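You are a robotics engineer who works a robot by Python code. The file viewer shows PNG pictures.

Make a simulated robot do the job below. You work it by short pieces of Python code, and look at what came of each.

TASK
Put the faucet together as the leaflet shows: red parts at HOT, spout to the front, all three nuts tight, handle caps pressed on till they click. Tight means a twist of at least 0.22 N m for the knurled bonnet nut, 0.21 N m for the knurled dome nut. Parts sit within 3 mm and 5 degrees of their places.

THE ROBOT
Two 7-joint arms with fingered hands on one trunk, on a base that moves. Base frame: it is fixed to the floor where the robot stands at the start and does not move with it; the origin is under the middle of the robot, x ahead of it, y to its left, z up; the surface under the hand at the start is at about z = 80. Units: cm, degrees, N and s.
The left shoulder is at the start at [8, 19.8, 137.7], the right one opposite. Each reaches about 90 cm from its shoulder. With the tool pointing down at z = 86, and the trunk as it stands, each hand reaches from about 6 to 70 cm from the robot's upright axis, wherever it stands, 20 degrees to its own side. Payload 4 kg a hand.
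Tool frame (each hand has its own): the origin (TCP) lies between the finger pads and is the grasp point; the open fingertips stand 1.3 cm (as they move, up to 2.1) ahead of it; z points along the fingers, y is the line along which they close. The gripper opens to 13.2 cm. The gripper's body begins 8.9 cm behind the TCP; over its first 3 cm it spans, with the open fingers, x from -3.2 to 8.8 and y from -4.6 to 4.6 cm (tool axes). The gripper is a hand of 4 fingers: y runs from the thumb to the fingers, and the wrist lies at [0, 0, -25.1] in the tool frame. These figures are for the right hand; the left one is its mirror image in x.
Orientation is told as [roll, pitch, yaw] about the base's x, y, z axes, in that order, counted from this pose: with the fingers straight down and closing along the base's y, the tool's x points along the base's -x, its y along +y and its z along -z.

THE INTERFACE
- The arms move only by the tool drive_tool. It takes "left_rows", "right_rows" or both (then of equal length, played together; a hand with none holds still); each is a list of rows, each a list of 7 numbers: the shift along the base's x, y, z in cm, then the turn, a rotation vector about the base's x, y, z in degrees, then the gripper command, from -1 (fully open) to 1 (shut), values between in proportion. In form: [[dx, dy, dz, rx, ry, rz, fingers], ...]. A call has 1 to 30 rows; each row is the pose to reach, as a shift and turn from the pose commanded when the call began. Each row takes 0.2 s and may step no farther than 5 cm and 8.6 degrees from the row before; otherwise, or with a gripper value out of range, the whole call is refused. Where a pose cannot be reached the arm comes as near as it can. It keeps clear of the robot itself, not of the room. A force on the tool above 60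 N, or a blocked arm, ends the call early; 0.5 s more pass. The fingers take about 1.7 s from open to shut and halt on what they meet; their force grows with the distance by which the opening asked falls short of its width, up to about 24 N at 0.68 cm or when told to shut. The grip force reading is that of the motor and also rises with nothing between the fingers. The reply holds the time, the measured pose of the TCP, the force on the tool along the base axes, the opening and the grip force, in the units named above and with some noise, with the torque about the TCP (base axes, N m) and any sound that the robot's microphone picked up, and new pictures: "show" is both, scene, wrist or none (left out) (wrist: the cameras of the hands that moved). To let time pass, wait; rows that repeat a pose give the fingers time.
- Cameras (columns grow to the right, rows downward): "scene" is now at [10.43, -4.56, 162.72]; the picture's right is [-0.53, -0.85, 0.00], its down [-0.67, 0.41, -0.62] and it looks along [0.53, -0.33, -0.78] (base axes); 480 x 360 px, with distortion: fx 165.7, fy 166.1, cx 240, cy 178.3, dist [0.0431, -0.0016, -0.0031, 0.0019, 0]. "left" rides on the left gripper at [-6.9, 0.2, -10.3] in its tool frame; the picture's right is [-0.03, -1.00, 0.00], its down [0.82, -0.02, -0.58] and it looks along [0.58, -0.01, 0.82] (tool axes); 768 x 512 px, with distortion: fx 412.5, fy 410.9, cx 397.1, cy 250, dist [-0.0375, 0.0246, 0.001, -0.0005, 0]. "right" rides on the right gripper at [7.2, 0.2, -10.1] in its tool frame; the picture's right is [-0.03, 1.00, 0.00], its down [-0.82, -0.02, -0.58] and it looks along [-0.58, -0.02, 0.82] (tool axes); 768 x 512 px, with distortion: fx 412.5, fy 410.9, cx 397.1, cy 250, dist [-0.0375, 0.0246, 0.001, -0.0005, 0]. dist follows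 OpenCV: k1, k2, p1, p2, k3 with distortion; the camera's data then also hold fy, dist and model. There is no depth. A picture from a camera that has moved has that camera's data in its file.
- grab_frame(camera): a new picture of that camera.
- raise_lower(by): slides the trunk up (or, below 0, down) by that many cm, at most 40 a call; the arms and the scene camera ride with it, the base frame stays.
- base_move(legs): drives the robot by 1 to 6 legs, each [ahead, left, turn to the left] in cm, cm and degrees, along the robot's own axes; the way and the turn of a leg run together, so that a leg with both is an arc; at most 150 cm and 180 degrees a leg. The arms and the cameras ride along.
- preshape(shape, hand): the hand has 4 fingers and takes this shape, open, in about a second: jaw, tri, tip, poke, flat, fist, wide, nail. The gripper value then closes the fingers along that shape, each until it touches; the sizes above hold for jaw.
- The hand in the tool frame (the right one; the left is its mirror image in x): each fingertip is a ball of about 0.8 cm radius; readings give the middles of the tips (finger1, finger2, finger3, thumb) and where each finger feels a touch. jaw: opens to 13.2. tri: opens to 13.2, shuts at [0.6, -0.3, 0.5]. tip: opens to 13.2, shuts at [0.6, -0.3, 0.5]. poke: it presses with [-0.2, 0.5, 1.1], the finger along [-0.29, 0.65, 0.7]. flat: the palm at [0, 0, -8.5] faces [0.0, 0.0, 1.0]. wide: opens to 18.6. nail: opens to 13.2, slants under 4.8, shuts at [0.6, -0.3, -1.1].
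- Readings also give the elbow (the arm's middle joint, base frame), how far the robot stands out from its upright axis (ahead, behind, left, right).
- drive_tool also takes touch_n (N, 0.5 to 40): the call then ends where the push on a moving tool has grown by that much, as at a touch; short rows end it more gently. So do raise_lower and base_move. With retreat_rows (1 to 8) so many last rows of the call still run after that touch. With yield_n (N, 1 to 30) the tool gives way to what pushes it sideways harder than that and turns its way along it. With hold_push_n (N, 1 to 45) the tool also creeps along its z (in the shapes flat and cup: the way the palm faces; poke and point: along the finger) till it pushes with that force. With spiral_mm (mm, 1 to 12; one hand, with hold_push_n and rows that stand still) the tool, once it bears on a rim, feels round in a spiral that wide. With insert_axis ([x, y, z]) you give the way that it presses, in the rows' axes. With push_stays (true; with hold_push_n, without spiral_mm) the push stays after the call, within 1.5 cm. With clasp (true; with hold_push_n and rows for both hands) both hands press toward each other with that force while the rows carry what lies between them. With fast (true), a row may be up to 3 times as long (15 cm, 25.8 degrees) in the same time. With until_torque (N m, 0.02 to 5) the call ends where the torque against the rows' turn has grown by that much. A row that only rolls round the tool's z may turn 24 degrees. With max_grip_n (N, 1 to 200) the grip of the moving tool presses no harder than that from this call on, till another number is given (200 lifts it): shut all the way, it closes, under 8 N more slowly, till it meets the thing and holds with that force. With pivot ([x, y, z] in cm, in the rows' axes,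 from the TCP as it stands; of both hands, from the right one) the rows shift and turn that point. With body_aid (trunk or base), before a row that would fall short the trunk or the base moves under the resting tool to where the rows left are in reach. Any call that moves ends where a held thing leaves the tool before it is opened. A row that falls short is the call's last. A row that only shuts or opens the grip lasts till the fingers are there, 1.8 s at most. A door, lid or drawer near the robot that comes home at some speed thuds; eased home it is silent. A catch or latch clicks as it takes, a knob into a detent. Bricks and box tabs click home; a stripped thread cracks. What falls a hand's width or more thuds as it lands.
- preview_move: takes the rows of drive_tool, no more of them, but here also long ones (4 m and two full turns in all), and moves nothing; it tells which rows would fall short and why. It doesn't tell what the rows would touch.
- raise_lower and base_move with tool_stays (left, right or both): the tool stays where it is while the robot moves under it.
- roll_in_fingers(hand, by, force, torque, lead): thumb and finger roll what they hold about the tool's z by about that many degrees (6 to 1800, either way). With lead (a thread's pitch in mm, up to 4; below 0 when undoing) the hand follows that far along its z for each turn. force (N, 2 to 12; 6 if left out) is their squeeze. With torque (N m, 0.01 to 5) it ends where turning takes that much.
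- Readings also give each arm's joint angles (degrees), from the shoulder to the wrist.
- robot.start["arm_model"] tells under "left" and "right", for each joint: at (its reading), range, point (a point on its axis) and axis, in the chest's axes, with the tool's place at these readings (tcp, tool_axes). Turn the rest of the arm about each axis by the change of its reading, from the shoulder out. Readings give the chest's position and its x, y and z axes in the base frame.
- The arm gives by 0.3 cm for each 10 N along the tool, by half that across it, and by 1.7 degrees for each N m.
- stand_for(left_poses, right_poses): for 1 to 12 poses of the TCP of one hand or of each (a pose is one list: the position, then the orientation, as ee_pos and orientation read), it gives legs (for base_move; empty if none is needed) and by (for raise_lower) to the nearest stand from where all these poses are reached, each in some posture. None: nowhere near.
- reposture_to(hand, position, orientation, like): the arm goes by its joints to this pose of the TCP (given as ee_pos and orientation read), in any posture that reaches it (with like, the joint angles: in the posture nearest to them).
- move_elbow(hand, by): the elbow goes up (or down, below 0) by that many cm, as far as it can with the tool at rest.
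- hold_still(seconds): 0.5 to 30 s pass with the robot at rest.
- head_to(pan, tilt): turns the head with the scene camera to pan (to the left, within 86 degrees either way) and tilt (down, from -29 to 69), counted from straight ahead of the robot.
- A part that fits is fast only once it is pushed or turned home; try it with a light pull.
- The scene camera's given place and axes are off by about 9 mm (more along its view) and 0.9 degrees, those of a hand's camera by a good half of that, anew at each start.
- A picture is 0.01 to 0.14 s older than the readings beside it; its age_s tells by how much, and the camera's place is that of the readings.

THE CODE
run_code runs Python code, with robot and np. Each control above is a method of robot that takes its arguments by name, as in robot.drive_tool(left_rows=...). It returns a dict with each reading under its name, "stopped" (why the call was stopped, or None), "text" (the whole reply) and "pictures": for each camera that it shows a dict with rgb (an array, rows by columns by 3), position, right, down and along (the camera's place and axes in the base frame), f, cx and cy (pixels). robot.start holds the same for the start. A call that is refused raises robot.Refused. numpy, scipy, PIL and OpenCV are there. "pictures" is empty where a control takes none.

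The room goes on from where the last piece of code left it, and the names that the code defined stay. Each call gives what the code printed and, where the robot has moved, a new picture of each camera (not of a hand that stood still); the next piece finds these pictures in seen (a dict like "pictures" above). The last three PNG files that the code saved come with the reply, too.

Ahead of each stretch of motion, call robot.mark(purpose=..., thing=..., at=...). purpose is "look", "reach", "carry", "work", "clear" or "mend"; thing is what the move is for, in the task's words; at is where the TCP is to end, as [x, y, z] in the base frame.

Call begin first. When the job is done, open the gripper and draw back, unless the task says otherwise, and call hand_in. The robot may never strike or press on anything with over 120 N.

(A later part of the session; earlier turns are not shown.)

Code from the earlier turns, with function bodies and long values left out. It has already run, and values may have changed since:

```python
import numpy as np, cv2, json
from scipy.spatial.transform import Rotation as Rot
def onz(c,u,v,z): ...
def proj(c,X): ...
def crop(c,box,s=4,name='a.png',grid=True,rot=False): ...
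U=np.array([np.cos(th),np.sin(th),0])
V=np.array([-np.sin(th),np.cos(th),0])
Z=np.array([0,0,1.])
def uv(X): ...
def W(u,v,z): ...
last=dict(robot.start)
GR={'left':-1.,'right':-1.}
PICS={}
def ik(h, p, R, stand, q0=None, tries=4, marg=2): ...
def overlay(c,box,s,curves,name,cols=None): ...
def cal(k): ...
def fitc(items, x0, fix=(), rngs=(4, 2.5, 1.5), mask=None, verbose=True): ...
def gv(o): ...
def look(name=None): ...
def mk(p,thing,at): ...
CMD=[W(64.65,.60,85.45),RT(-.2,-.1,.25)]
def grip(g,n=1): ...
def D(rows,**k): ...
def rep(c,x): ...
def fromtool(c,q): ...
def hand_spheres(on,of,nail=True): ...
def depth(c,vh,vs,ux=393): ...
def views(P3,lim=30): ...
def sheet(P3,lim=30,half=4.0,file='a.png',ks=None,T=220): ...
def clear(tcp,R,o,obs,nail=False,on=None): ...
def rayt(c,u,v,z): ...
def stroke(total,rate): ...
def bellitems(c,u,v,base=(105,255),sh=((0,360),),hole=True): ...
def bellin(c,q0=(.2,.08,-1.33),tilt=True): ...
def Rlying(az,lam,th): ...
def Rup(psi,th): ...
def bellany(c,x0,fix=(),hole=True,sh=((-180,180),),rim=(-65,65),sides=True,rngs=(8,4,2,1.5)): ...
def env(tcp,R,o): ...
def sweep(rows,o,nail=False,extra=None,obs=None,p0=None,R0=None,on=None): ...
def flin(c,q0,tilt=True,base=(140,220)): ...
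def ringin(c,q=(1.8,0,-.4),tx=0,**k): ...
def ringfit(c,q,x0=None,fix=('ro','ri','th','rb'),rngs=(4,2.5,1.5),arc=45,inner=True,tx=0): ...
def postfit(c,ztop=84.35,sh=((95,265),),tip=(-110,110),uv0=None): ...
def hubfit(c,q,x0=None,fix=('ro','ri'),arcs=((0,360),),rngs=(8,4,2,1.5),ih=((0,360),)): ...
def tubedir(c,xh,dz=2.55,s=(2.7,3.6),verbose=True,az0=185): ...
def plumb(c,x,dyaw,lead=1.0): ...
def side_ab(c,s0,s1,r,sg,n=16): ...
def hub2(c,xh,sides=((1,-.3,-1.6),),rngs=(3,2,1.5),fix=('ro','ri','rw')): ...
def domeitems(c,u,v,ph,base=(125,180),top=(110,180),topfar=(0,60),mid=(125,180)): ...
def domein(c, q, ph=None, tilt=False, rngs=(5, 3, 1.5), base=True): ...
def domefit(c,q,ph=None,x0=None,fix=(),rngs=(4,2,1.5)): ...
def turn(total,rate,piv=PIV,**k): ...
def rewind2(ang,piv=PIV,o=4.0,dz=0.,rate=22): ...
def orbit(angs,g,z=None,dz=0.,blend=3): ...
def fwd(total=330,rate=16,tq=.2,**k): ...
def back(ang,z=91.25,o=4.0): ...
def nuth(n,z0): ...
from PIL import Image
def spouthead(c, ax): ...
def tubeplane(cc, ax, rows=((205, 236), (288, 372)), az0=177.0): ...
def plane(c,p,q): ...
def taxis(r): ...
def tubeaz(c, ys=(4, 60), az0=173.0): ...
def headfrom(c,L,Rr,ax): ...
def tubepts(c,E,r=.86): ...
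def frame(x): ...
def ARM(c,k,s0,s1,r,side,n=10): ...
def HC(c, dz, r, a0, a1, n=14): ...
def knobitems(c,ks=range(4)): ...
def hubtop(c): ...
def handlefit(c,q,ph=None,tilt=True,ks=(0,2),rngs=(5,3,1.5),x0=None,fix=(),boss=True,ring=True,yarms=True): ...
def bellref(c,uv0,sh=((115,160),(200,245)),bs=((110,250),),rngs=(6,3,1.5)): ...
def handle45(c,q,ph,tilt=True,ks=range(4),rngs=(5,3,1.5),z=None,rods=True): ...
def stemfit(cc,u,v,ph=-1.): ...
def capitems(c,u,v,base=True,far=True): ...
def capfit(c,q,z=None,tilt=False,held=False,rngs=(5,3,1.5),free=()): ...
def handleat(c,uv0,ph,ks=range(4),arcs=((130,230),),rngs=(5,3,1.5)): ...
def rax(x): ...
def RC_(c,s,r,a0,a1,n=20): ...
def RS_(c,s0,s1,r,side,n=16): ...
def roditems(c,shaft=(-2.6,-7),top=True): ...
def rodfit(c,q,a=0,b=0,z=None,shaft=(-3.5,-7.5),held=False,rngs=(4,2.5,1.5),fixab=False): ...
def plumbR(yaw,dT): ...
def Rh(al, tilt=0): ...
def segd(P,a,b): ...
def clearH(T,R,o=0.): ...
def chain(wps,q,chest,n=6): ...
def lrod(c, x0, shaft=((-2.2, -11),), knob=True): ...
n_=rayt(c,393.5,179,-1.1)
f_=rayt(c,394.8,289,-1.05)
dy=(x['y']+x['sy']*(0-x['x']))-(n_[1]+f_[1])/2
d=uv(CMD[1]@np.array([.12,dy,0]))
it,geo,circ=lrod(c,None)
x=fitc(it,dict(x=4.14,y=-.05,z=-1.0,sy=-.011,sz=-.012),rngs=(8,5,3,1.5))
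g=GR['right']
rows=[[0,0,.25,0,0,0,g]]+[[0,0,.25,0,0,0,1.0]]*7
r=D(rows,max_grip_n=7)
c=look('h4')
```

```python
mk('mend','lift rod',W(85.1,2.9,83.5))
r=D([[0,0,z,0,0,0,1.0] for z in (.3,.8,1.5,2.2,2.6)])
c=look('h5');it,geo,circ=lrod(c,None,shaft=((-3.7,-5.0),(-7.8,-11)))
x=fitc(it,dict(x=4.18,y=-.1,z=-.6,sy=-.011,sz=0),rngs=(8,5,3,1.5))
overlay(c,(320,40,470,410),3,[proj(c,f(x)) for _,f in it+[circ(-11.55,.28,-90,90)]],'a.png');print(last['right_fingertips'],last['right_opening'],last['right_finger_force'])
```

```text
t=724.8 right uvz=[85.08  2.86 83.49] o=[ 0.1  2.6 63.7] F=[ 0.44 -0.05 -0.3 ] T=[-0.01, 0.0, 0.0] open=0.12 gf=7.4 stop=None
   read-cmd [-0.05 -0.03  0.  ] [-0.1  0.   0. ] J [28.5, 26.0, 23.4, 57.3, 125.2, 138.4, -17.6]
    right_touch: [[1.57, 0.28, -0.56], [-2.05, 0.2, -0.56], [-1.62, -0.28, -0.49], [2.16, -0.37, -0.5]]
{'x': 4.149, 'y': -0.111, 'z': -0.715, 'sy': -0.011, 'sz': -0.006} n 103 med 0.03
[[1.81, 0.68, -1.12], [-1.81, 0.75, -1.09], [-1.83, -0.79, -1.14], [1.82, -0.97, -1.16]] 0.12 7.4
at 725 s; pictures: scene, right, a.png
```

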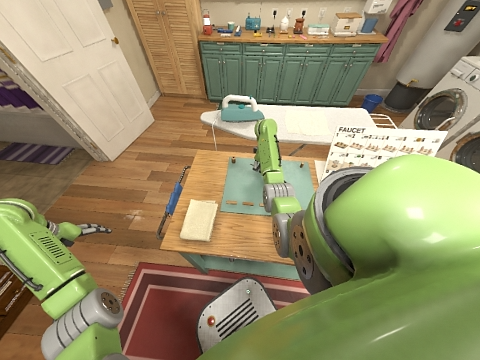

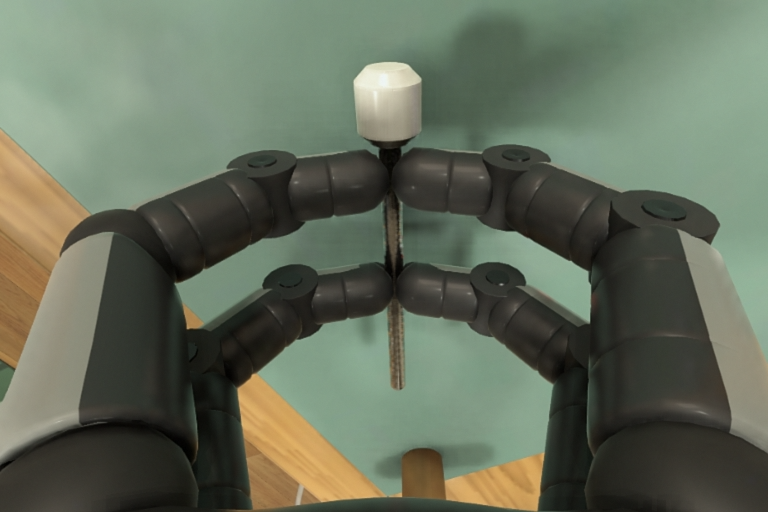

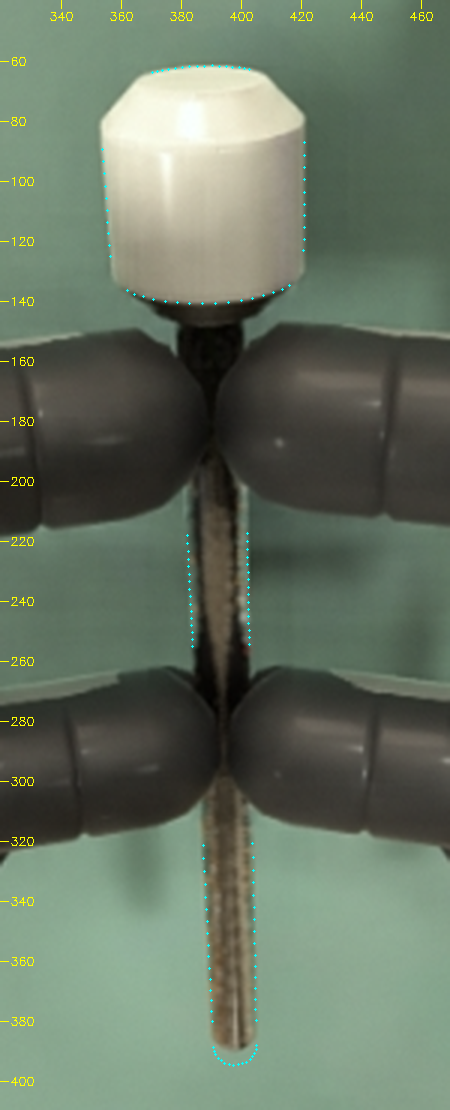

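```python
XR=dict(x);print(rayt(c,397.3,385.5,-.65))
a_t=np.array([1,x['sy'],x['sz']]);a_t/=np.linalg.norm(a_t);o_t=np.array([x['x'],x['y'],x['z']]);tip_t=o_t-11.5*a_t;print(tip_t)
def Rlev(al):
    R=Rh(al);a=R@a_t;w=np.cross(a,Z);return Rot.from_rotvec(w).as_matrix()@R
R1=Rlev(24);T1=uv(W(65.85+.8,-46.35+1.8,88.3)-R1@tip_t);print(T1)
p0=uv(CMD[0]);R0=CMD[1]
def Rs(a): return Rot.from_rotvec(Rot.from_matrix(R1@R0.T).as_rotvec()*a).as_matrix()@R0
def carry(N):
    rows=[];t=np.linspace(0,1,N+1)[1:]
    w=np.minimum(1,np.minimum(np.arange(1,N+1)/3.5,(N+1-np.arange(1,N+1))/4.5));t=np.cumsum(w)/w.sum()
    for s in t:
        p=p0+(T1-p0)*s;p[2]=p0[2]+(T1[2]-p0[2])*(1-(1-s)**1.6);p[0]-=1.0*np.sin(np.pi*s)
        R=Rs(s**1.25)
        rows.append([*(W(*p)-CMD[0]),*np.degrees(Rot.from_matrix(R@R0.T).as_rotvec()),1.0])
    return [[float(v) for v in r_] for r_ in rows]
rows=carry(27);q=np.array(last['right_joint angles'],float)
for r_ in rows:
    R=Rot.from_rotvec(np.radians(r_[3:6])).as_matrix()@R0;P=CMD[0]+r_[:3];e,q=ik('right',P,R,(14.64,5.77,38.1,126.8),q,1)
    print(uv(P).round(1),'tip',uv(P+R@tip_t).round(1),round(e,2),q.round(),clearH(uv(P),R))
print(robot.preview_move(right_rows=rows)['text'])
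```

```text
[-7.2  -0.01 -0.65]
[-7.35  0.01 -0.64]
[ 66.31 -45.15  95.65]
[84.9  2.3 83.7] tip [88.1  8.9 84. ] 0.03 [ 29.  27.  23.  56. 125. 139. -18.] {}
[84.3  1.2 84.2] tip [87.6  7.8 84.3] 0.04 [ 30.  25.  26.  55. 122. 141. -21.] {}
[83.6 -0.6 84.9] tip [86.8  6.1 84.7] 0.06 [ 31.  23.  31.  54. 117. 144. -26.] {}
[82.7 -2.6 85.6] tip [85.9  4.1 85.2] 0.11 [ 32.  19.  37.  52. 112. 148. -30.] {}
[81.7 -4.6 86.4] tip [85.   2.  85.6] 0.13 [ 33.  17.  42.  49. 108. 150. -34.] {}
[80.8 -6.6 87.1] tip [84.  -0.  85.9] 0.08 [ 34.  14.  49.  45. 103. 152. -38.] {}
[80.  -8.6 87.8] tip [83.1 -2.1 86.2] 0.0 [ 35.  11.  55.  41. 100. 152. -40.] {}
[ 79.1 -10.6  88.5] tip [82.2 -4.2 86.5] 0.0 [ 36.   9.  59.  38.  96. 153. -43.] {}
[ 78.2 -12.6  89.1] tip [81.3 -6.3 86.8] 0.0 [ 36.   8.  63.  34.  93. 153. -44.] {}
[ 77.4 -14.6  89.8] tip [80.4 -8.5 87. ] 0.0 [ 37.   6.  65.  33.  89. 153. -47.] {}
[ 76.5 -16.6  90.4] tip [ 79.4 -10.6  87.1] 0.0 [ 38.   5.  68.  31.  85. 152. -48.] {}
[ 75.7 -18.6  90.9] tip [ 78.5 -12.8  87.3] 0.0 [ 39.   4.  69.  29.  82. 152. -50.] {}
[ 74.9 -20.6  91.5] tip [ 77.6 -15.1  87.5] 0.06 [ 40.   3.  70.  29.  79. 150. -51.] {}
[ 74.1 -22.6  92. ] tip [ 76.7 -17.3  87.6] 0.0 [ 41.   2.  70.  29.  76. 149. -52.] {}
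[ 73.4 -24.6  92.5] tip [ 75.8 -19.6  87.7] 0.0 [ 42.   2.  70.  29.  74. 147. -52.] {}
[ 72.6 -26.6  93. ] tip [ 74.9 -21.9  87.8] 0.0 [ 43.   1.  70.  28.  72. 144. -51.] {}
[ 71.9 -28.6  93.4] tip [ 74.  -24.3  87.9] 0.0 [ 44.   0.  70.  28.  70. 142. -50.] {}
[ 71.2 -30.7  93.9] tip [ 73.1 -26.7  88. ] 0.0 [ 46.  -0.  69.  28.  68. 138. -49.] {}
[ 70.5 -32.7  94.2] tip [ 72.2 -29.1  88. ] 0.0 [ 47.  -1.  69.  28.  67. 135. -47.] {}
[ 69.8 -34.7  94.6] tip [ 71.3 -31.5  88.1] 0.0 [ 49.  -1.  67.  28.  65. 131. -45.] {}
[ 69.1 -36.7  94.9] tip [ 70.4 -34.   88.2] 0.0 [ 51.  -1.  65.  28.  64. 128. -43.] {}
[ 68.4 -38.7  95.2] tip [ 69.5 -36.4  88.2] 0.0 [ 52.  -0.  64.  26.  62. 124. -39.] {}
[ 67.8 -40.7  95.4] tip [ 68.6 -38.9  88.3] 0.0 [ 54.   0.  62.  25.  60. 120. -36.] {'Harm': 3.48}
[ 67.2 -42.5  95.5] tip [ 67.8 -41.2  88.3] 0.0 [ 56.   2.  57.  28.  57. 117. -34.] {'Hhub': 2.87, 'Harm': 2.97}
[ 66.7 -43.8  95.6] tip [ 67.2 -42.9  88.3] 0.0 [ 58.   3.  54.  28.  56. 115. -32.] {'Hhub': 2.61, 'Harm': 2.93}
[ 66.5 -44.7  95.6] tip [ 66.8 -44.   88.3] 0.0 [ 59.   4.  52.  27.  54. 113. -30.] {'Hhub': 2.65, 'Harm': 2.95}
[ 66.3 -45.2  95.6] tip [ 66.6 -44.6  88.3] 0.0 [ 60.   4.  52.  27.  54. 113. -29.] {'Hhub': 2.74, 'Harm': 2.92}
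every row is in reach
right fingertips at the last pose, as now bent (base frame): [[47.3, -63.7, 97.4], [47.3, -63.6, 93.8], [48.4, -64.7, 93.8], [48.5, -64.7, 97.4]]
at 725 s; pictures: scene
```

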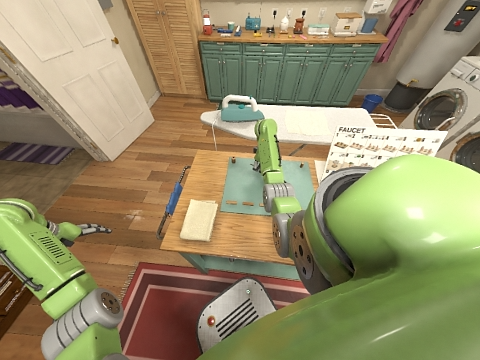

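```python
mk('carry','lift rod',W(65.6,-46.85,89.8))
r=D(rows)
c=look('h6');Image.fromarray(c['rgb']).save('a.png');print(last['right_fingertips'],last['right_opening'],last['right_finger_force'],uv(np.array(last['right_elbow'])),last['chest position'])
```

```text
t=730.7 right uvz=[ 66.31 -45.17  95.59] o=[-73.   89.   -6.7] F=[-0.01  0.32 -0.4 ] T=[-0.04, -0.02, 0.02] open=0.11 gf=6.9 stop=None
   read-cmd [ 0.   -0.02 -0.06] [-13.63  -0.29 -13.33] J [59.9, 3.2, 46.9, 35.0, 54.0, 111.8, -30.5]
    right_touch: [[1.51, 0.14, -0.41], [-2.22, 0.31, -0.51], [-1.75, -0.31, -0.46], [2.18, -0.43, -0.51]]
[[1.81, 0.68, -1.12], [-1.81, 0.75, -1.09], [-1.81, -0.86, -0.88], [1.83, -0.9, -1.07]] 0.11 6.9 [ 48.39 -11.09 101.59] [16.13, 0.24, 126.79]
at 731 s; pictures: scene, right, a.png
```

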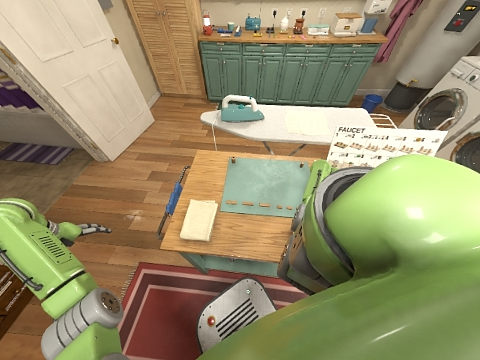

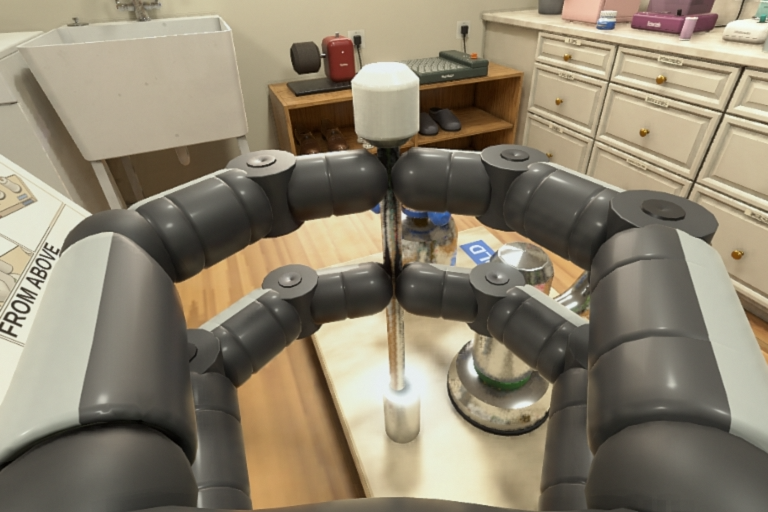

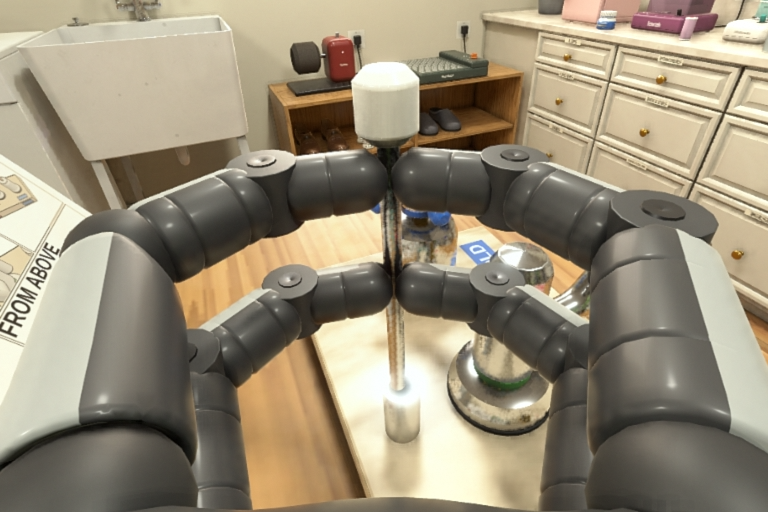

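```python
c=cal('h6')
it,geo,circ=lrod(c,None,shaft=((-3.7,-5.0),(-7.8,-10.5)))
x=fitc(it,dict(XR),rngs=(4,3,1.5));X6=dict(x)
def ring(u,v,z,r,n=40): t=np.linspace(0,2*np.pi,n);return np.array([W(u+r*np.cos(a),v+r*np.sin(a),z) for a in t])
crop(c,(370,360,440,455),10,'a.png')
overlay(c,(370,360,440,455),10,[proj(c,ring(65.85,-46.35,85.77,.9)),proj(c,ring(65.85,-46.35,82.45,.9)),proj(c,circ(-11.45,.28,-180,180)[1](x))],'b.png',cols=[(255,0,0),(255,0,0),(0,0,255)])
print(uv(c['ctcp'][0]),uv(c['position']))
```

```text
{'x': 4.157, 'y': -0.166, 'z': -0.704, 'sy': -0.015, 'sz': 0.015} n 115 med 0.21
[ 66.56 -45.2   95.49] [ 70.64 -35.32 101.93]
at 731 s; pictures: a.png, b.png
```

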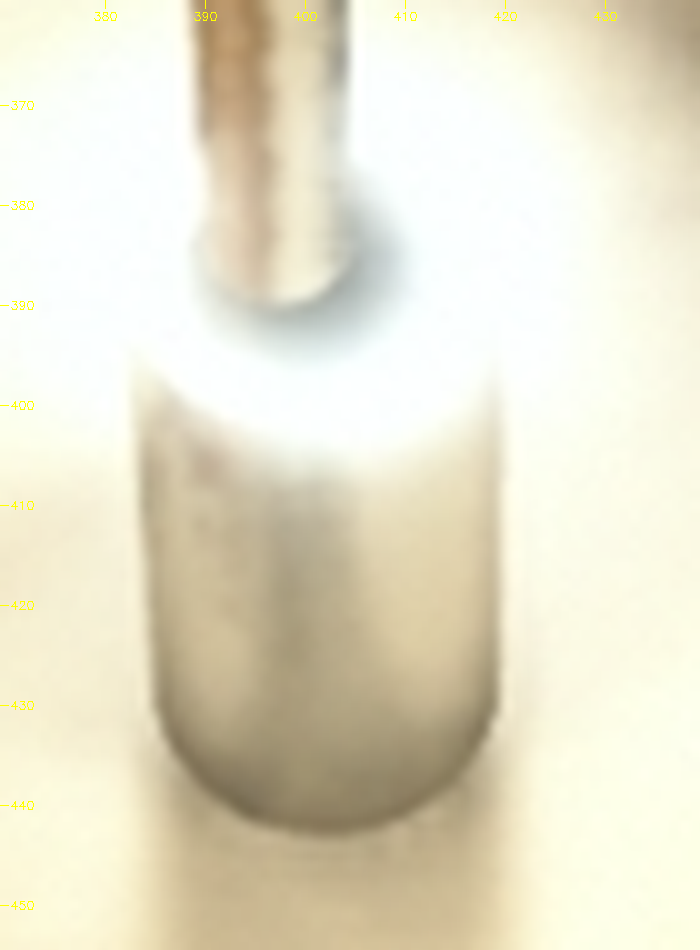

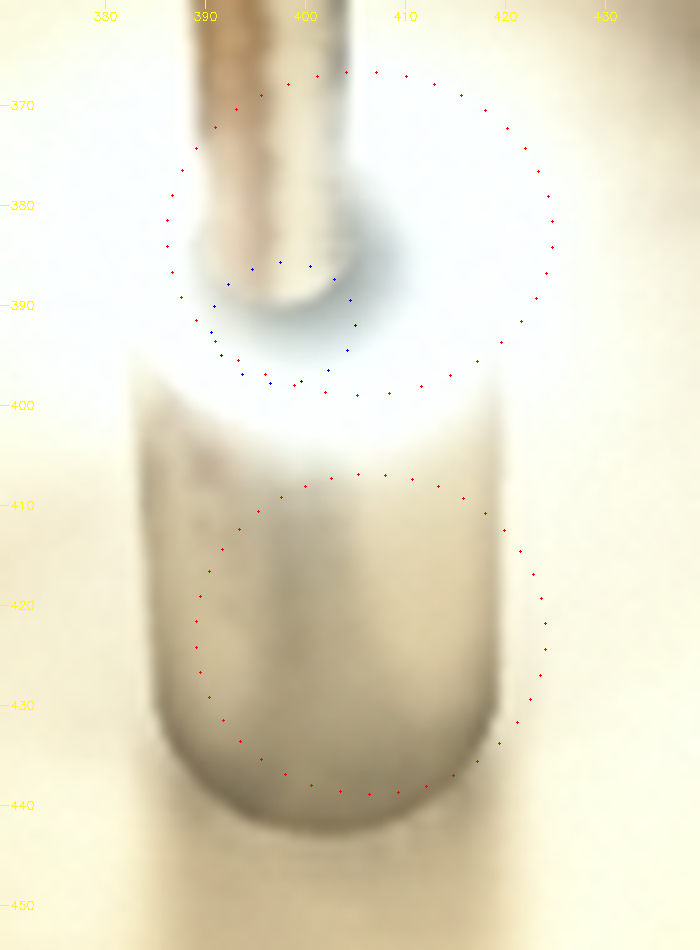

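```python
def holder(c,u0,v0,z=82.45,fixr=False):
    it=[RC_(c,0,'r',-75,75),RS_(c,.2,2.2,'r',1),RS_(c,.2,2.2,'r',-1)]
    x=fitc(it,dict(u=u0,v=v0,z=z,r=.88),fix=('z','r') if fixr else ('z',),rngs=(4,2.5,1.5));return x,it
P=uv(onz(c,402,426.5,82.45));print(P)
xh,it=holder(c,P[0],P[1]);holder(c,P[0],P[1],fixr=True)
print('hole',uv(onz(c,399.7,386.3,85.77)))
tipc=rayt(c,396.9,390,-.65-.26);print(tipc)
tip_t=np.array([tipc[0]-.05,rayt(c,396.7,380,-.65)[1],-.65]);print(tip_t,fromtool(c,tip_t))
overlay(c,(370,360,440,455),10,[proj(c,ring(xh['u'],xh['v'],85.77,xh['r'])),proj(c,ring(xh['u'],xh['v'],85.77,.55)),proj(c,ring(xh['u'],xh['v'],82.45,xh['r']))],'b.png',cols=[(255,0,0)]*3)
overlay(c,(430,230,570,450),5,[proj(c,ring(60.1,-46.2,82.45,2.9,80)),proj(c,ring(60.1,-46.2,91.3,1.41))],'a.png',cols=[(255,0,0)]*3)
p,R=c['ctcp'];print('rod axis',uv(R@a_t), 'cmd',uv(CMD[1]@a_t))
```

```text
[ 66.16 -46.24  82.45]
{'u': 66.15, 'v': -46.226, 'z': 82.45, 'r': 0.882} n 52 med 0.01
{'u': 66.151, 'v': -46.223, 'z': 82.45, 'r': 0.88} n 52 med 0.0
hole [ 66.18 -46.26  85.77]
[-7.13 -0.02 -0.91]
[-7.18 -0.03 -0.65] [ 66.97 -44.63  88.31]
rod axis [-0.01  0.    1.  ] cmd [0. 0. 1.]
at 731 s; pictures: b.png, a.png
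```

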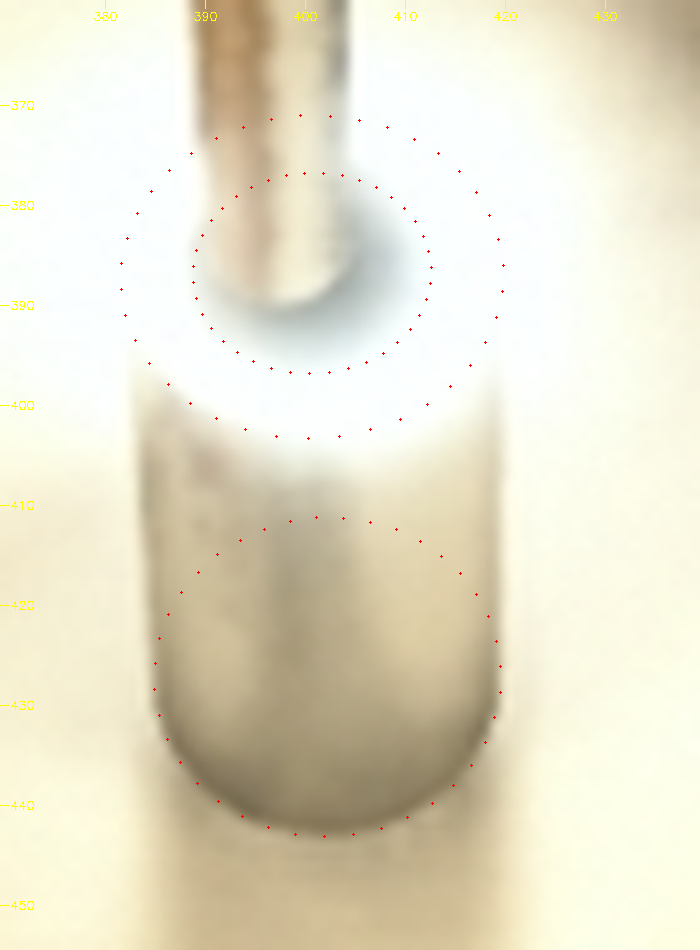

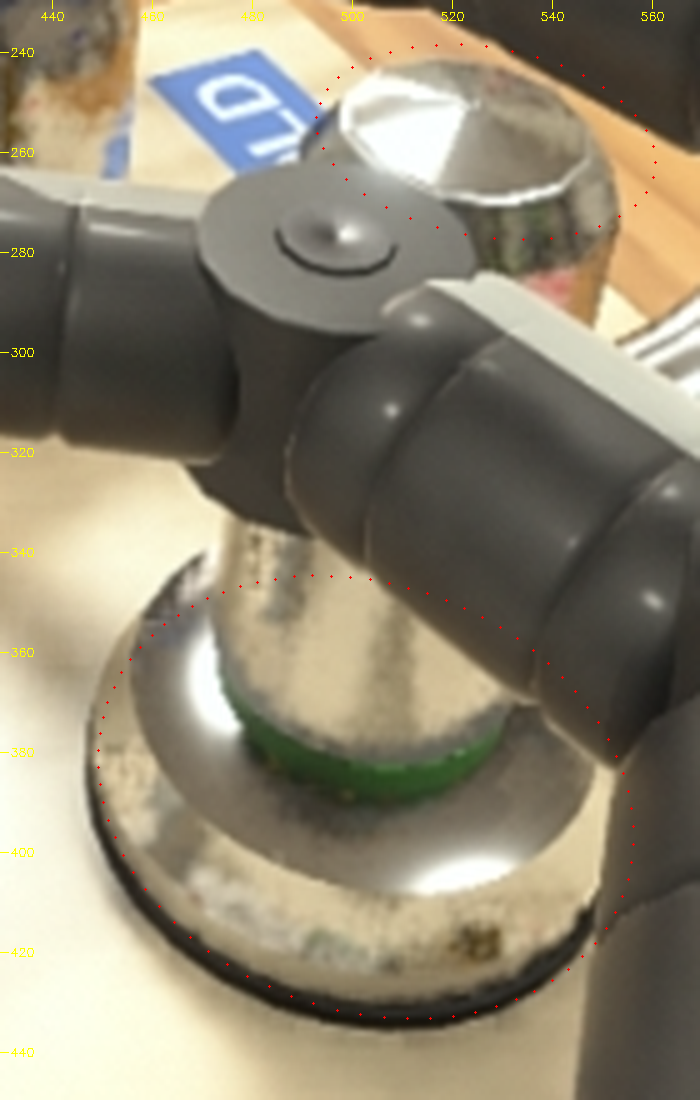

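```python
tp=fromtool(c,tip_t);d=np.array([66.16-tp[0],-46.235-tp[1],86.3-tp[2]]);print(d)
rows=[[float(v) for v in [*W(d[0]*a,d[1]*a,d[2]*b),0,0,0,1]] for a,b in ((.25,.12),(.6,.35),(.88,.65),(1,.9),(1,1))]
r=D(rows)
c=look('h7');crop(c,(365,350,435,455),9,'a.png')
P=uv(onz(c,401,432,82.45));print(fromtool(c,tip_t))
```

```text
[-0.81 -1.6  -2.01]
t=732.0 right uvz=[ 65.64 -46.8   93.51] o=[-72.6  89.   -6.1] F=[-0.73 -0.05 -0.7 ] T=[0.01, 0.01, 0.02] open=0.11 gf=7.0 stop=None
   read-cmd [ 0.14 -0.05 -0.12] [-13.23  -0.29 -12.73] J [62.1, 4.8, 43.6, 33.7, 55.5, 108.6, -25.8]
    right_touch: [[1.57, 0.23, -0.47], [-2.16, 0.26, -0.52], [-1.73, -0.36, -0.52], [2.18, -0.38, -0.53]]
[ 66.09 -46.13  86.44]
at 732 s; pictures: scene, right, a.png
```

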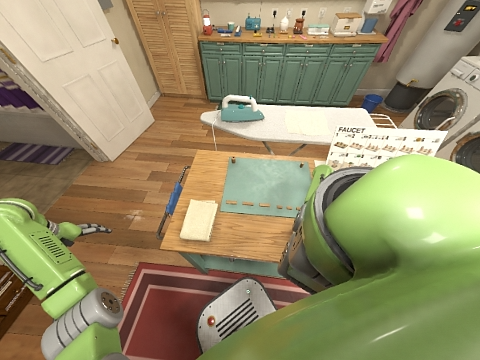

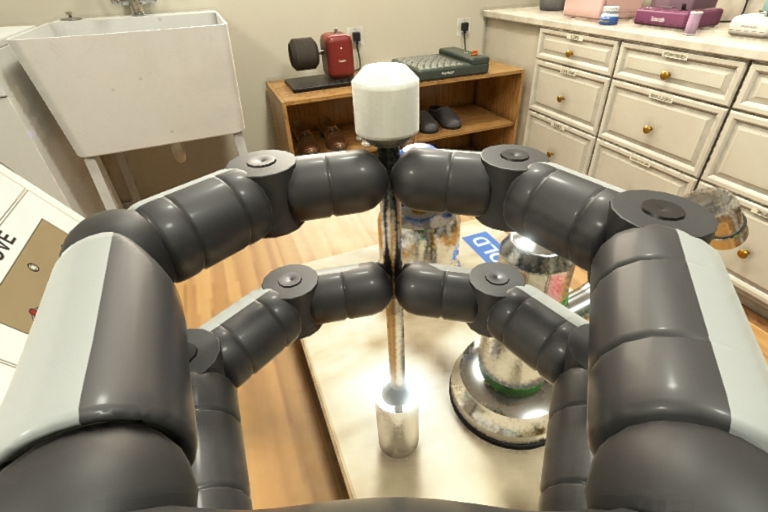

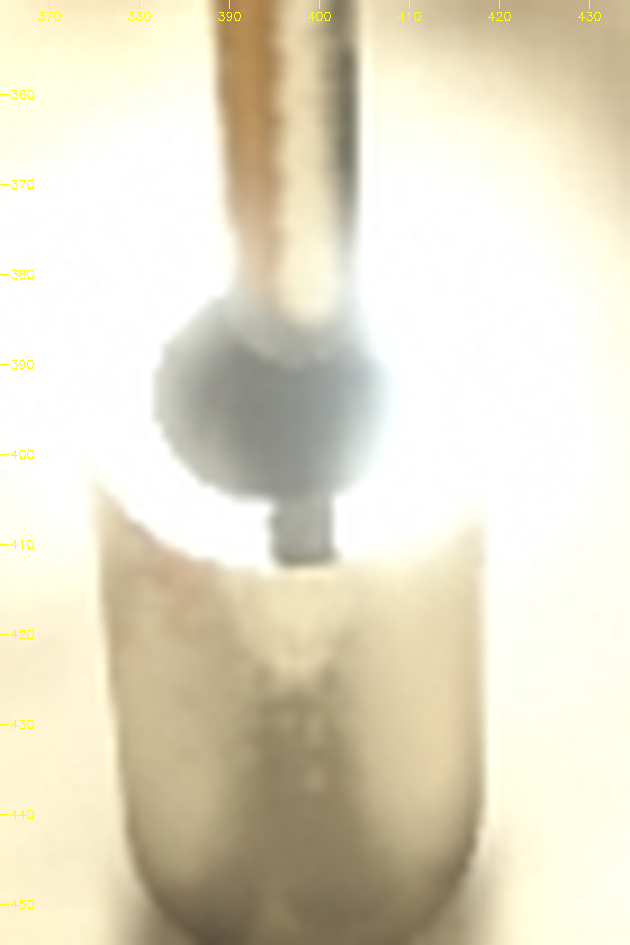

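```python
c=cal('h7');P=uv(onz(c,398.3,440,82.45));print(P)
xh,it=holder(c,P[0],P[1]);tp=fromtool(c,tip_t);print(tp,'hole',uv(onz(c,395.3,393.8,85.77)))
overlay(c,(365,365,435,465),9,[proj(c,ring(xh['u'],xh['v'],85.77,xh['r'])),proj(c,ring(xh['u'],xh['v'],85.77,.55)),proj(c,ring(xh['u'],xh['v'],82.45,xh['r'])),proj(c,ring(tp[0],tp[1],85.77,.28))],'b.png',cols=[(255,0,0)]*3+[(0,160,0)])
p,R=c['ctcp'];print('rod axis',np.round(uv(R@a_t)*100,1))
```

```text
[ 66.13 -46.15  82.45]
{'u': 66.107, 'v': -46.205, 'z': 82.45, 'r': 0.897} n 52 med 0.02
[ 66.09 -46.13  86.44] hole [ 66.13 -46.23  85.77]
rod axis [ -0.5   0.5 100. ]
at 732 s; pictures: b.png
```

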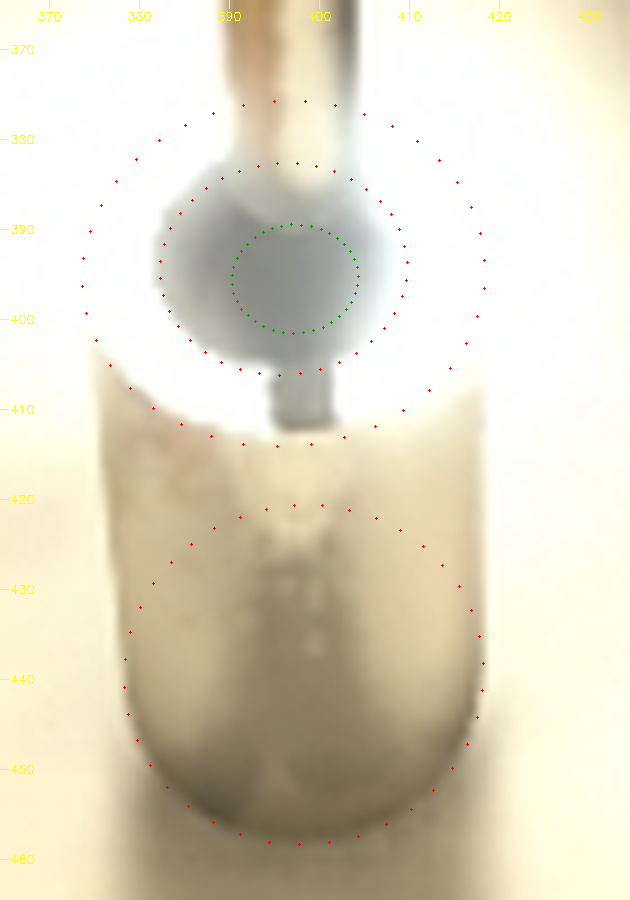

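```python
print(clearH((65.6,-46.9,89.1),CMD[1]))
zs=[.25,.65,1.05,1.5,2.0,2.5,3.0,3.35,3.65,3.9,4.15,4.4]
rows=[[float(v) for v in [*W(.03,-.09,-z),0,0,0,1]] for z in zs]
r=D(rows,touch_n=2.0)
c=look('h8');crop(c,(330,250,470,450),5,'a.png');print(fromtool(c,tip_t),last['right_opening'],last['right_finger_force'])
```

```text
{'Hbell': 1.25, 'Hhub': 2.57, 'Harm': 1.24, 'post': 1.73, 'holder': 0.68, 'leaf': 2.21}
t=734.9 right uvz=[ 65.56 -46.82  89.61] o=[-69.2  89.1  -2.8] F=[-0.44  0.05  1.5 ] T=[0.06, 0.04, -0.02] open=0.14 gf=6.9 stop=stopped in row 12 (right hand): the force on the tool changed by as much as was asked; the commanded pose now lies on the row's line, as far along as the tool got
   read-cmd [0. 0. 0.] [0. 0. 0.] J [62.1, 10.0, 36.1, 29.2, 55.5, 108.5, -19.1]
    right_touch: [[1.55, 0.07, -0.35], [-2.2, 0.18, -0.42], [-1.6, -0.27, -0.52], [2.06, -0.44, -0.55]]
    stopped in row 12 (right hand): the force on the tool changed by as much as was asked; the commanded pose now lies on the row's line, as far along as the tool got
[ 66.13 -46.13  82.61] 0.14 6.9
at 735 s; pictures: scene, right, a.png
```

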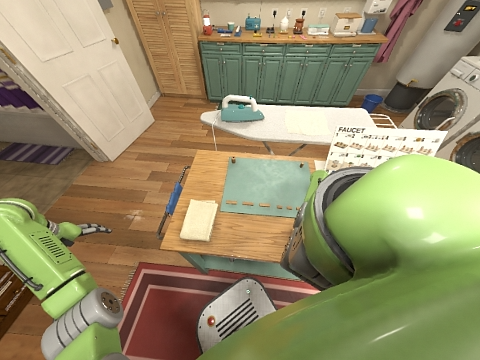

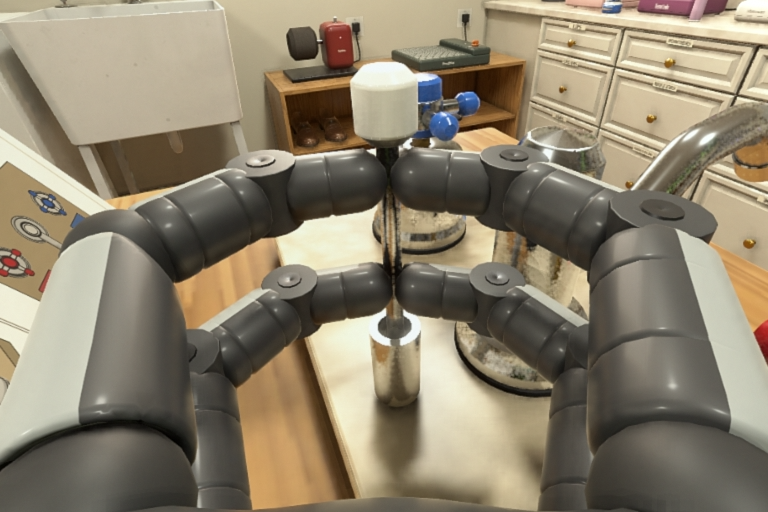

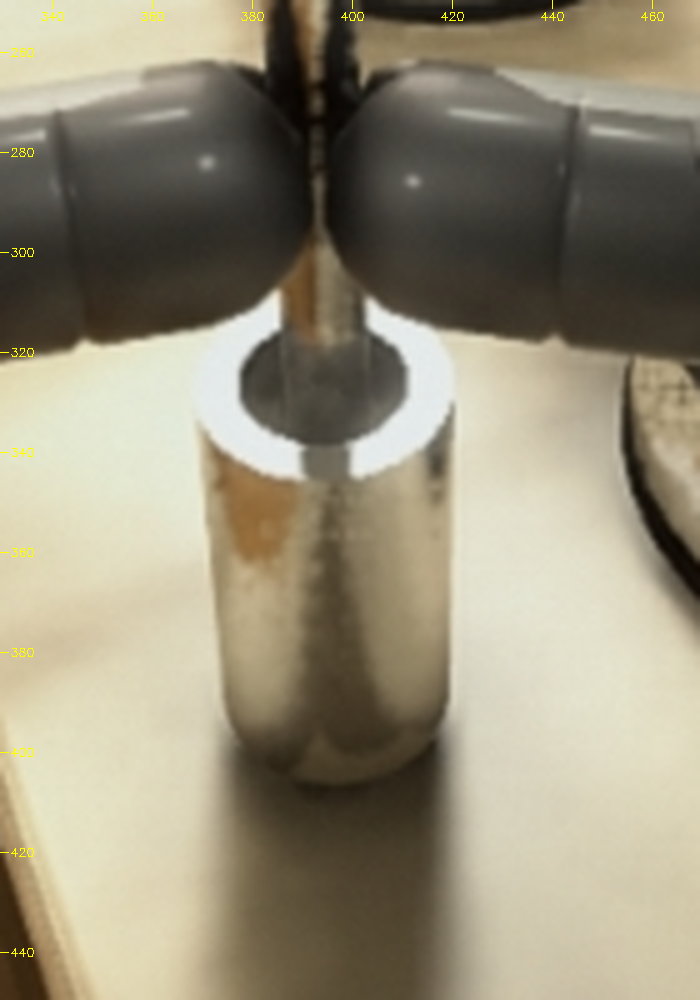

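```python
Lc=W(88,-50,97);res=[]
for k,cc in PICS.items():
    try:
        if cc['rgb'].shape[1]<700: continue
        d=Lc-np.array(cc['position']);L=np.linalg.norm(d);ca=d@np.array(cc['along'])/L
        if ca>.7: res.append((k,round(L,1),round(ca,2)))
    except Exception as e: pass
print(res);import glob;print(sorted(glob.glob('*.png')))
```

```text
[('leafA', np.float64(27.7), np.float64(0.91)), ('leafB', np.float64(25.5), np.float64(0.97)), ('f1', np.float64(39.5), np.float64(0.77)), ('f2', np.float64(40.3), np.float64(0.74)), ('c1', np.float64(36.1), np.float64(0.71)), ('c4', np.float64(35.8), np.float64(0.71)), ('sp5', np.float64(36.1), np.float64(0.7))]
['a.png', 'b.png', 'c.png', 't.png']
at 735 s; pictures: none, as the robot has not moved
```

```python
Image.fromarray(PICS['leafA']['rgb']).resize((1536,1024),Image.LANCZOS).save('a.png')
Image.fromarray(PICS['leafB']['rgb']).resize((1536,1024),Image.LANCZOS).save('b.png')
```

```text
at 735 s; pictures: a.png, b.png
```

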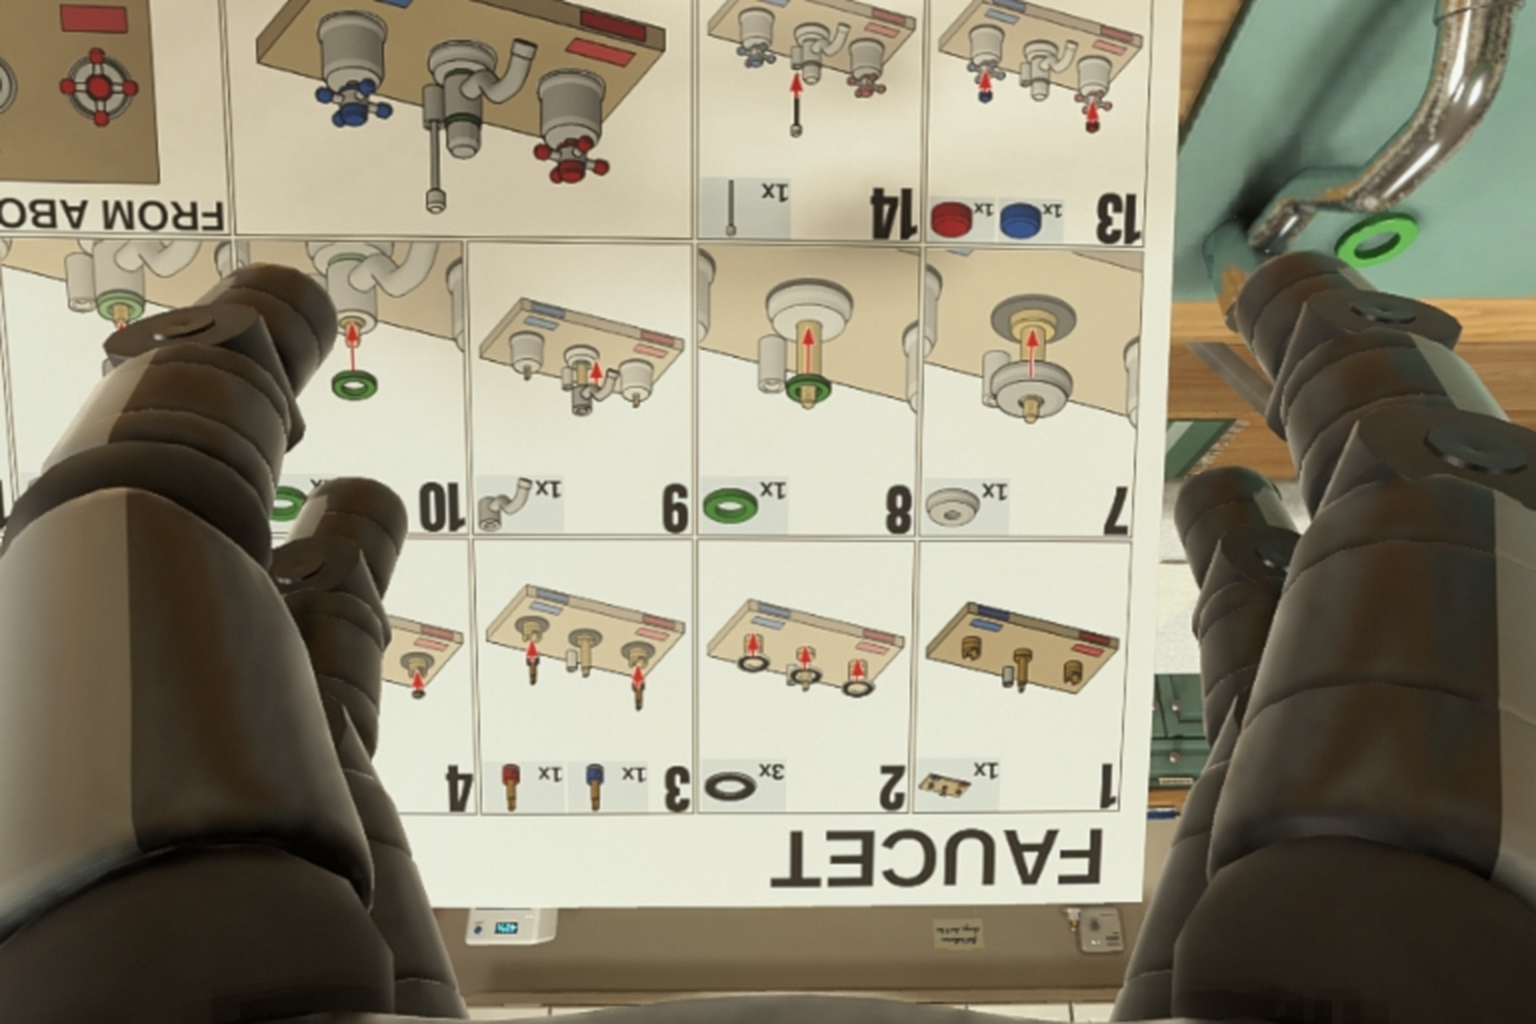

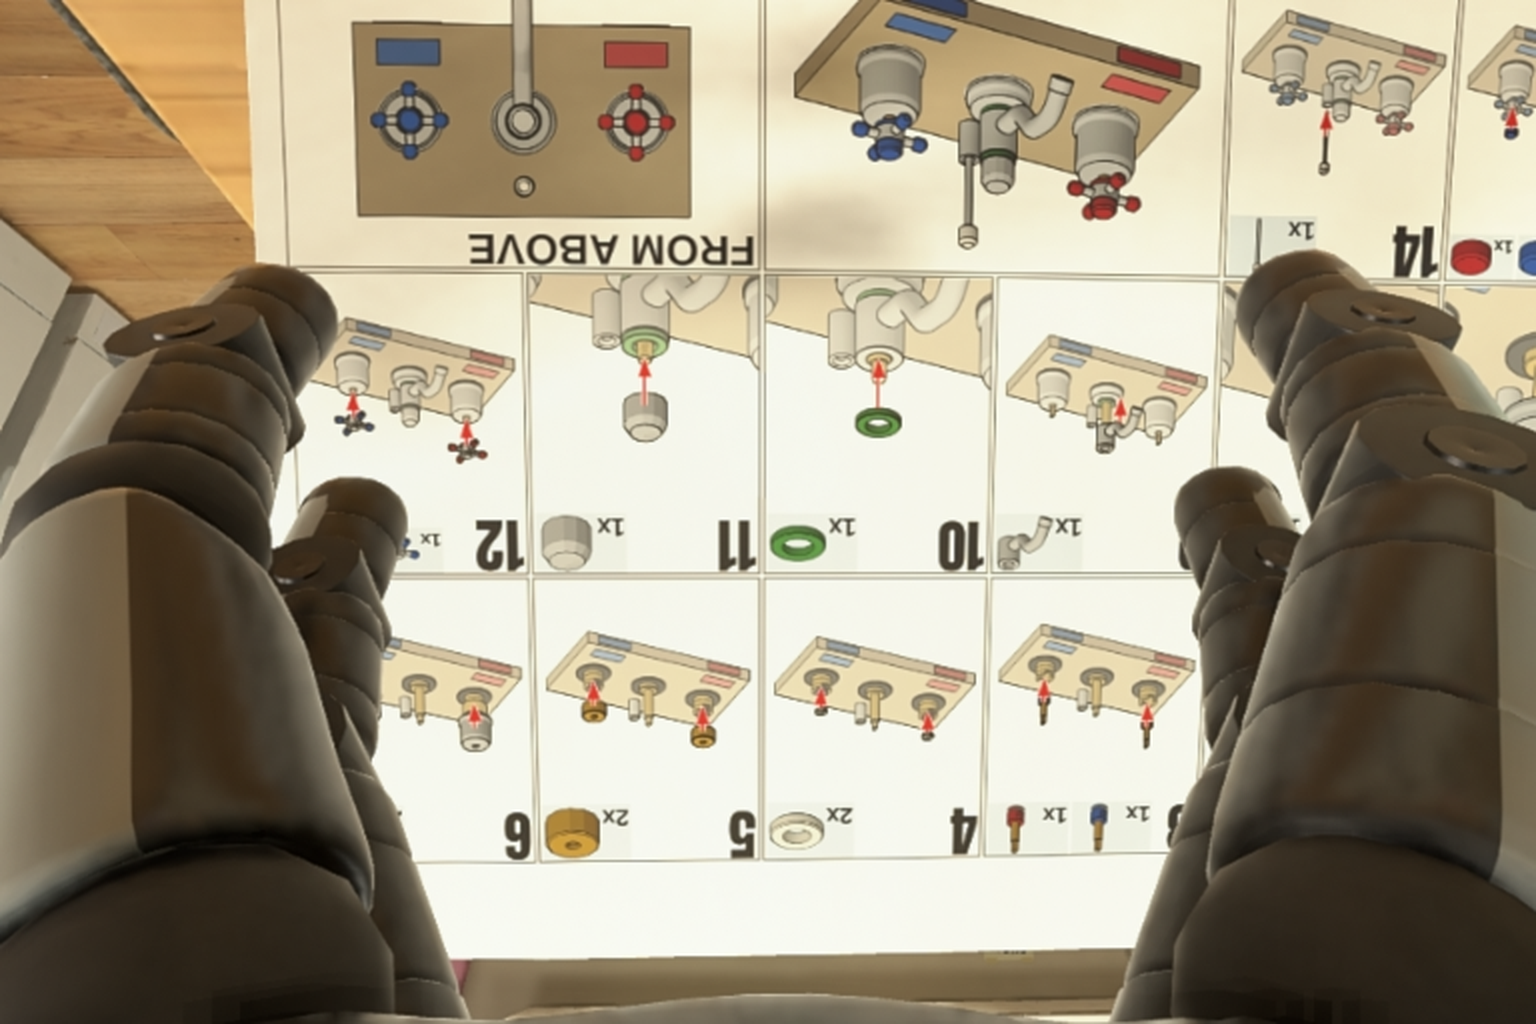

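```python
p0=uv(CMD[0]);R0=CMD[1];b=-uv(R0[:,2]);print(p0,b)
for s,du,dz in ((0,0,0),(.7,0,0),(1.5,0,0),(2.3,.1,.2),(3,.2,.8),(4,.3,2),(5.5,.4,4),(7,.5,6),(10,.5,9),(14,0,11)):
    p=p0+b*s+[du,0,dz];print(s,p.round(2),clearH(p,R0,1.7))
```

```text
[ 65.56 -46.82  89.61] [0.4  0.92 0.01]
0 [ 65.56 -46.82  89.61] {'Hbell': 0.77, 'Hhub': 2.08, 'Harm': 1.19, 'post': 1.25, 'holder': 1.37, 'leaf': 2.66}
0.7 [ 65.84 -46.18  89.61] {'Hbell': 0.52, 'Hhub': 1.83, 'Harm': 0.99, 'post': 1.89, 'holder': 1.53, 'leaf': 2.76}
1.5 [ 66.16 -45.45  89.62] {'Hbell': 0.25, 'Hhub': 1.56, 'Harm': 0.8, 'post': 2.63, 'holder': 1.86, 'leaf': 2.94}
2.3 [ 66.58 -44.71  89.82] {'Hbell': 0.08, 'Hhub': 1.37, 'Harm': 0.65, 'post': 3.46, 'holder': 2.47, 'leaf': 2.93}
3 [ 66.96 -44.07  90.43] {'Hbell': 0.29, 'Hhub': 1.42, 'Harm': 0.12, 'holder': 3.34, 'leaf': 3.16}
4 [ 67.46 -43.16  91.63] {'Hbell': 1.27, 'Hhub': 1.62, 'Harm': -0.45}
5.5 [ 68.16 -41.78  93.64] {'Hbell': 3.33, 'Hhub': 2.31, 'Harm': 1.09}
7 [ 68.86 -40.41  95.65] {'Harm': 3.34}
10 [ 70.06 -37.66  98.67] {}
14 [ 71.16 -33.99 100.69] {}
at 735 s; pictures: none, as the robot has not moved
```

```python
lat=np.array([b[1],-b[0],0]);Sr=p0+uv(R0@tip_t)
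def clr(p,R,o):
    d=clearH(p,R,o);S,rad=hand_spheres(o,o,True);P=(W(*p)+S@R.T)@np.c_[U,V,Z]
    d['shaft']=round(float((segd(P,(Sr[0],Sr[1],82.5),(Sr[0],Sr[1],93))-.28-rad).min()),2)
    dd=np.hypot(np.maximum(np.hypot(P[:,0]-Sr[0],P[:,1]-Sr[1])-.79,0),np.maximum(np.maximum(92.45-P[:,2],P[:,2]-94.15),0))
    d['knob']=round(float((dd-rad).min()),2);return d
WP=((0,0,0),(.6,.15,0),(1.2,.5,0.05),(1.8,1.0,.3),(2.4,1.5,1.0),(2.9,1.9,2.2),(3.4,2.2,3.8),(4.2,2.3,6),(6,2,9),(9,1,12))
for s,l,dz in WP:
    p=p0+b*s+lat*l+[0,0,dz];print(s,p.round(2),clr(p,R0,1.4))
```

```text
0 [ 65.56 -46.82  89.61] {'Hbell': 0.84, 'Hhub': 2.14, 'Harm': 1.22, 'post': 1.32, 'holder': 1.32, 'leaf': 2.66, 'shaft': 0.31, 'knob': 0.37}
0.6 [ 65.93 -46.33  89.61] {'Hbell': 0.78, 'Hhub': 2.08, 'Harm': 1.17, 'post': 1.92, 'holder': 1.39, 'leaf': 2.61, 'shaft': 0.69, 'knob': 0.62}
1.2 [ 66.49 -45.92  89.67] {'Hbell': 0.92, 'Hhub': 2.23, 'Harm': 1.34, 'post': 2.62, 'holder': 1.55, 'leaf': 2.44, 'shaft': 0.89, 'knob': 0.75}
1.8 [ 67.19 -45.57  89.92] {'Hbell': 1.2, 'Hhub': 2.49, 'Harm': 1.47, 'post': 3.38, 'holder': 1.96, 'leaf': 2.19, 'shaft': 1.23, 'knob': 0.89}
2.4 [ 67.89 -45.22  90.62] {'Hbell': 1.71, 'Hhub': 2.9, 'Harm': 1.46, 'holder': 2.84, 'leaf': 2.05, 'shaft': 1.73, 'knob': 1.22}
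2.9 [ 68.46 -44.92  91.83] {'Hbell': 2.58, 'Hhub': 3.25, 'Harm': 1.58, 'leaf': 2.26, 'shaft': 2.26, 'knob': 1.73}
3.4 [ 68.93 -44.59  93.43] {'Harm': 2.18, 'leaf': 2.75, 'shaft': 2.8, 'knob': 2.4}
4.2 [ 69.34 -43.89  95.63] {'shaft': 3.67, 'knob': 3.09}
6 [ 69.79 -42.12  98.64] {'shaft': 6.41, 'knob': 5.45}
9 [ 70.08 -38.97 101.66] {'shaft': 10.58, 'knob': 9.56}
at 735 s; pictures: none, as the robot has not moved
```

```python
mk('clear','lift rod',W(70,-36,106))
g=gv(1.55)
r=D(grip(gv(.8),1)+grip(g,1))
c=look('h9');crop(c,(300,40,480,420),3,'a.png');print(last['right_fingertips'],last['right_opening'])
```

```text
t=736.3 right uvz=[ 65.56 -46.84  89.59] o=[-70.6  88.9  -4.1] F=[ 0.48 -0.15 -0.2 ] T=[-0.07, 0.01, 0.0] open=1.39 gf=0.2 stop=None
   read-cmd [ 0.01 -0.02 -0.02] [-1.4 -0.2 -1.3] J [62.1, 10.0, 36.1, 29.2, 55.4, 108.5, -19.0]
[[1.77, 1.6, -1.07], [-1.79, 1.53, -1.11], [-1.83, -1.61, -1.01], [1.82, -1.61, -1.06]] 1.39
at 736 s; pictures: scene, right, a.png
```

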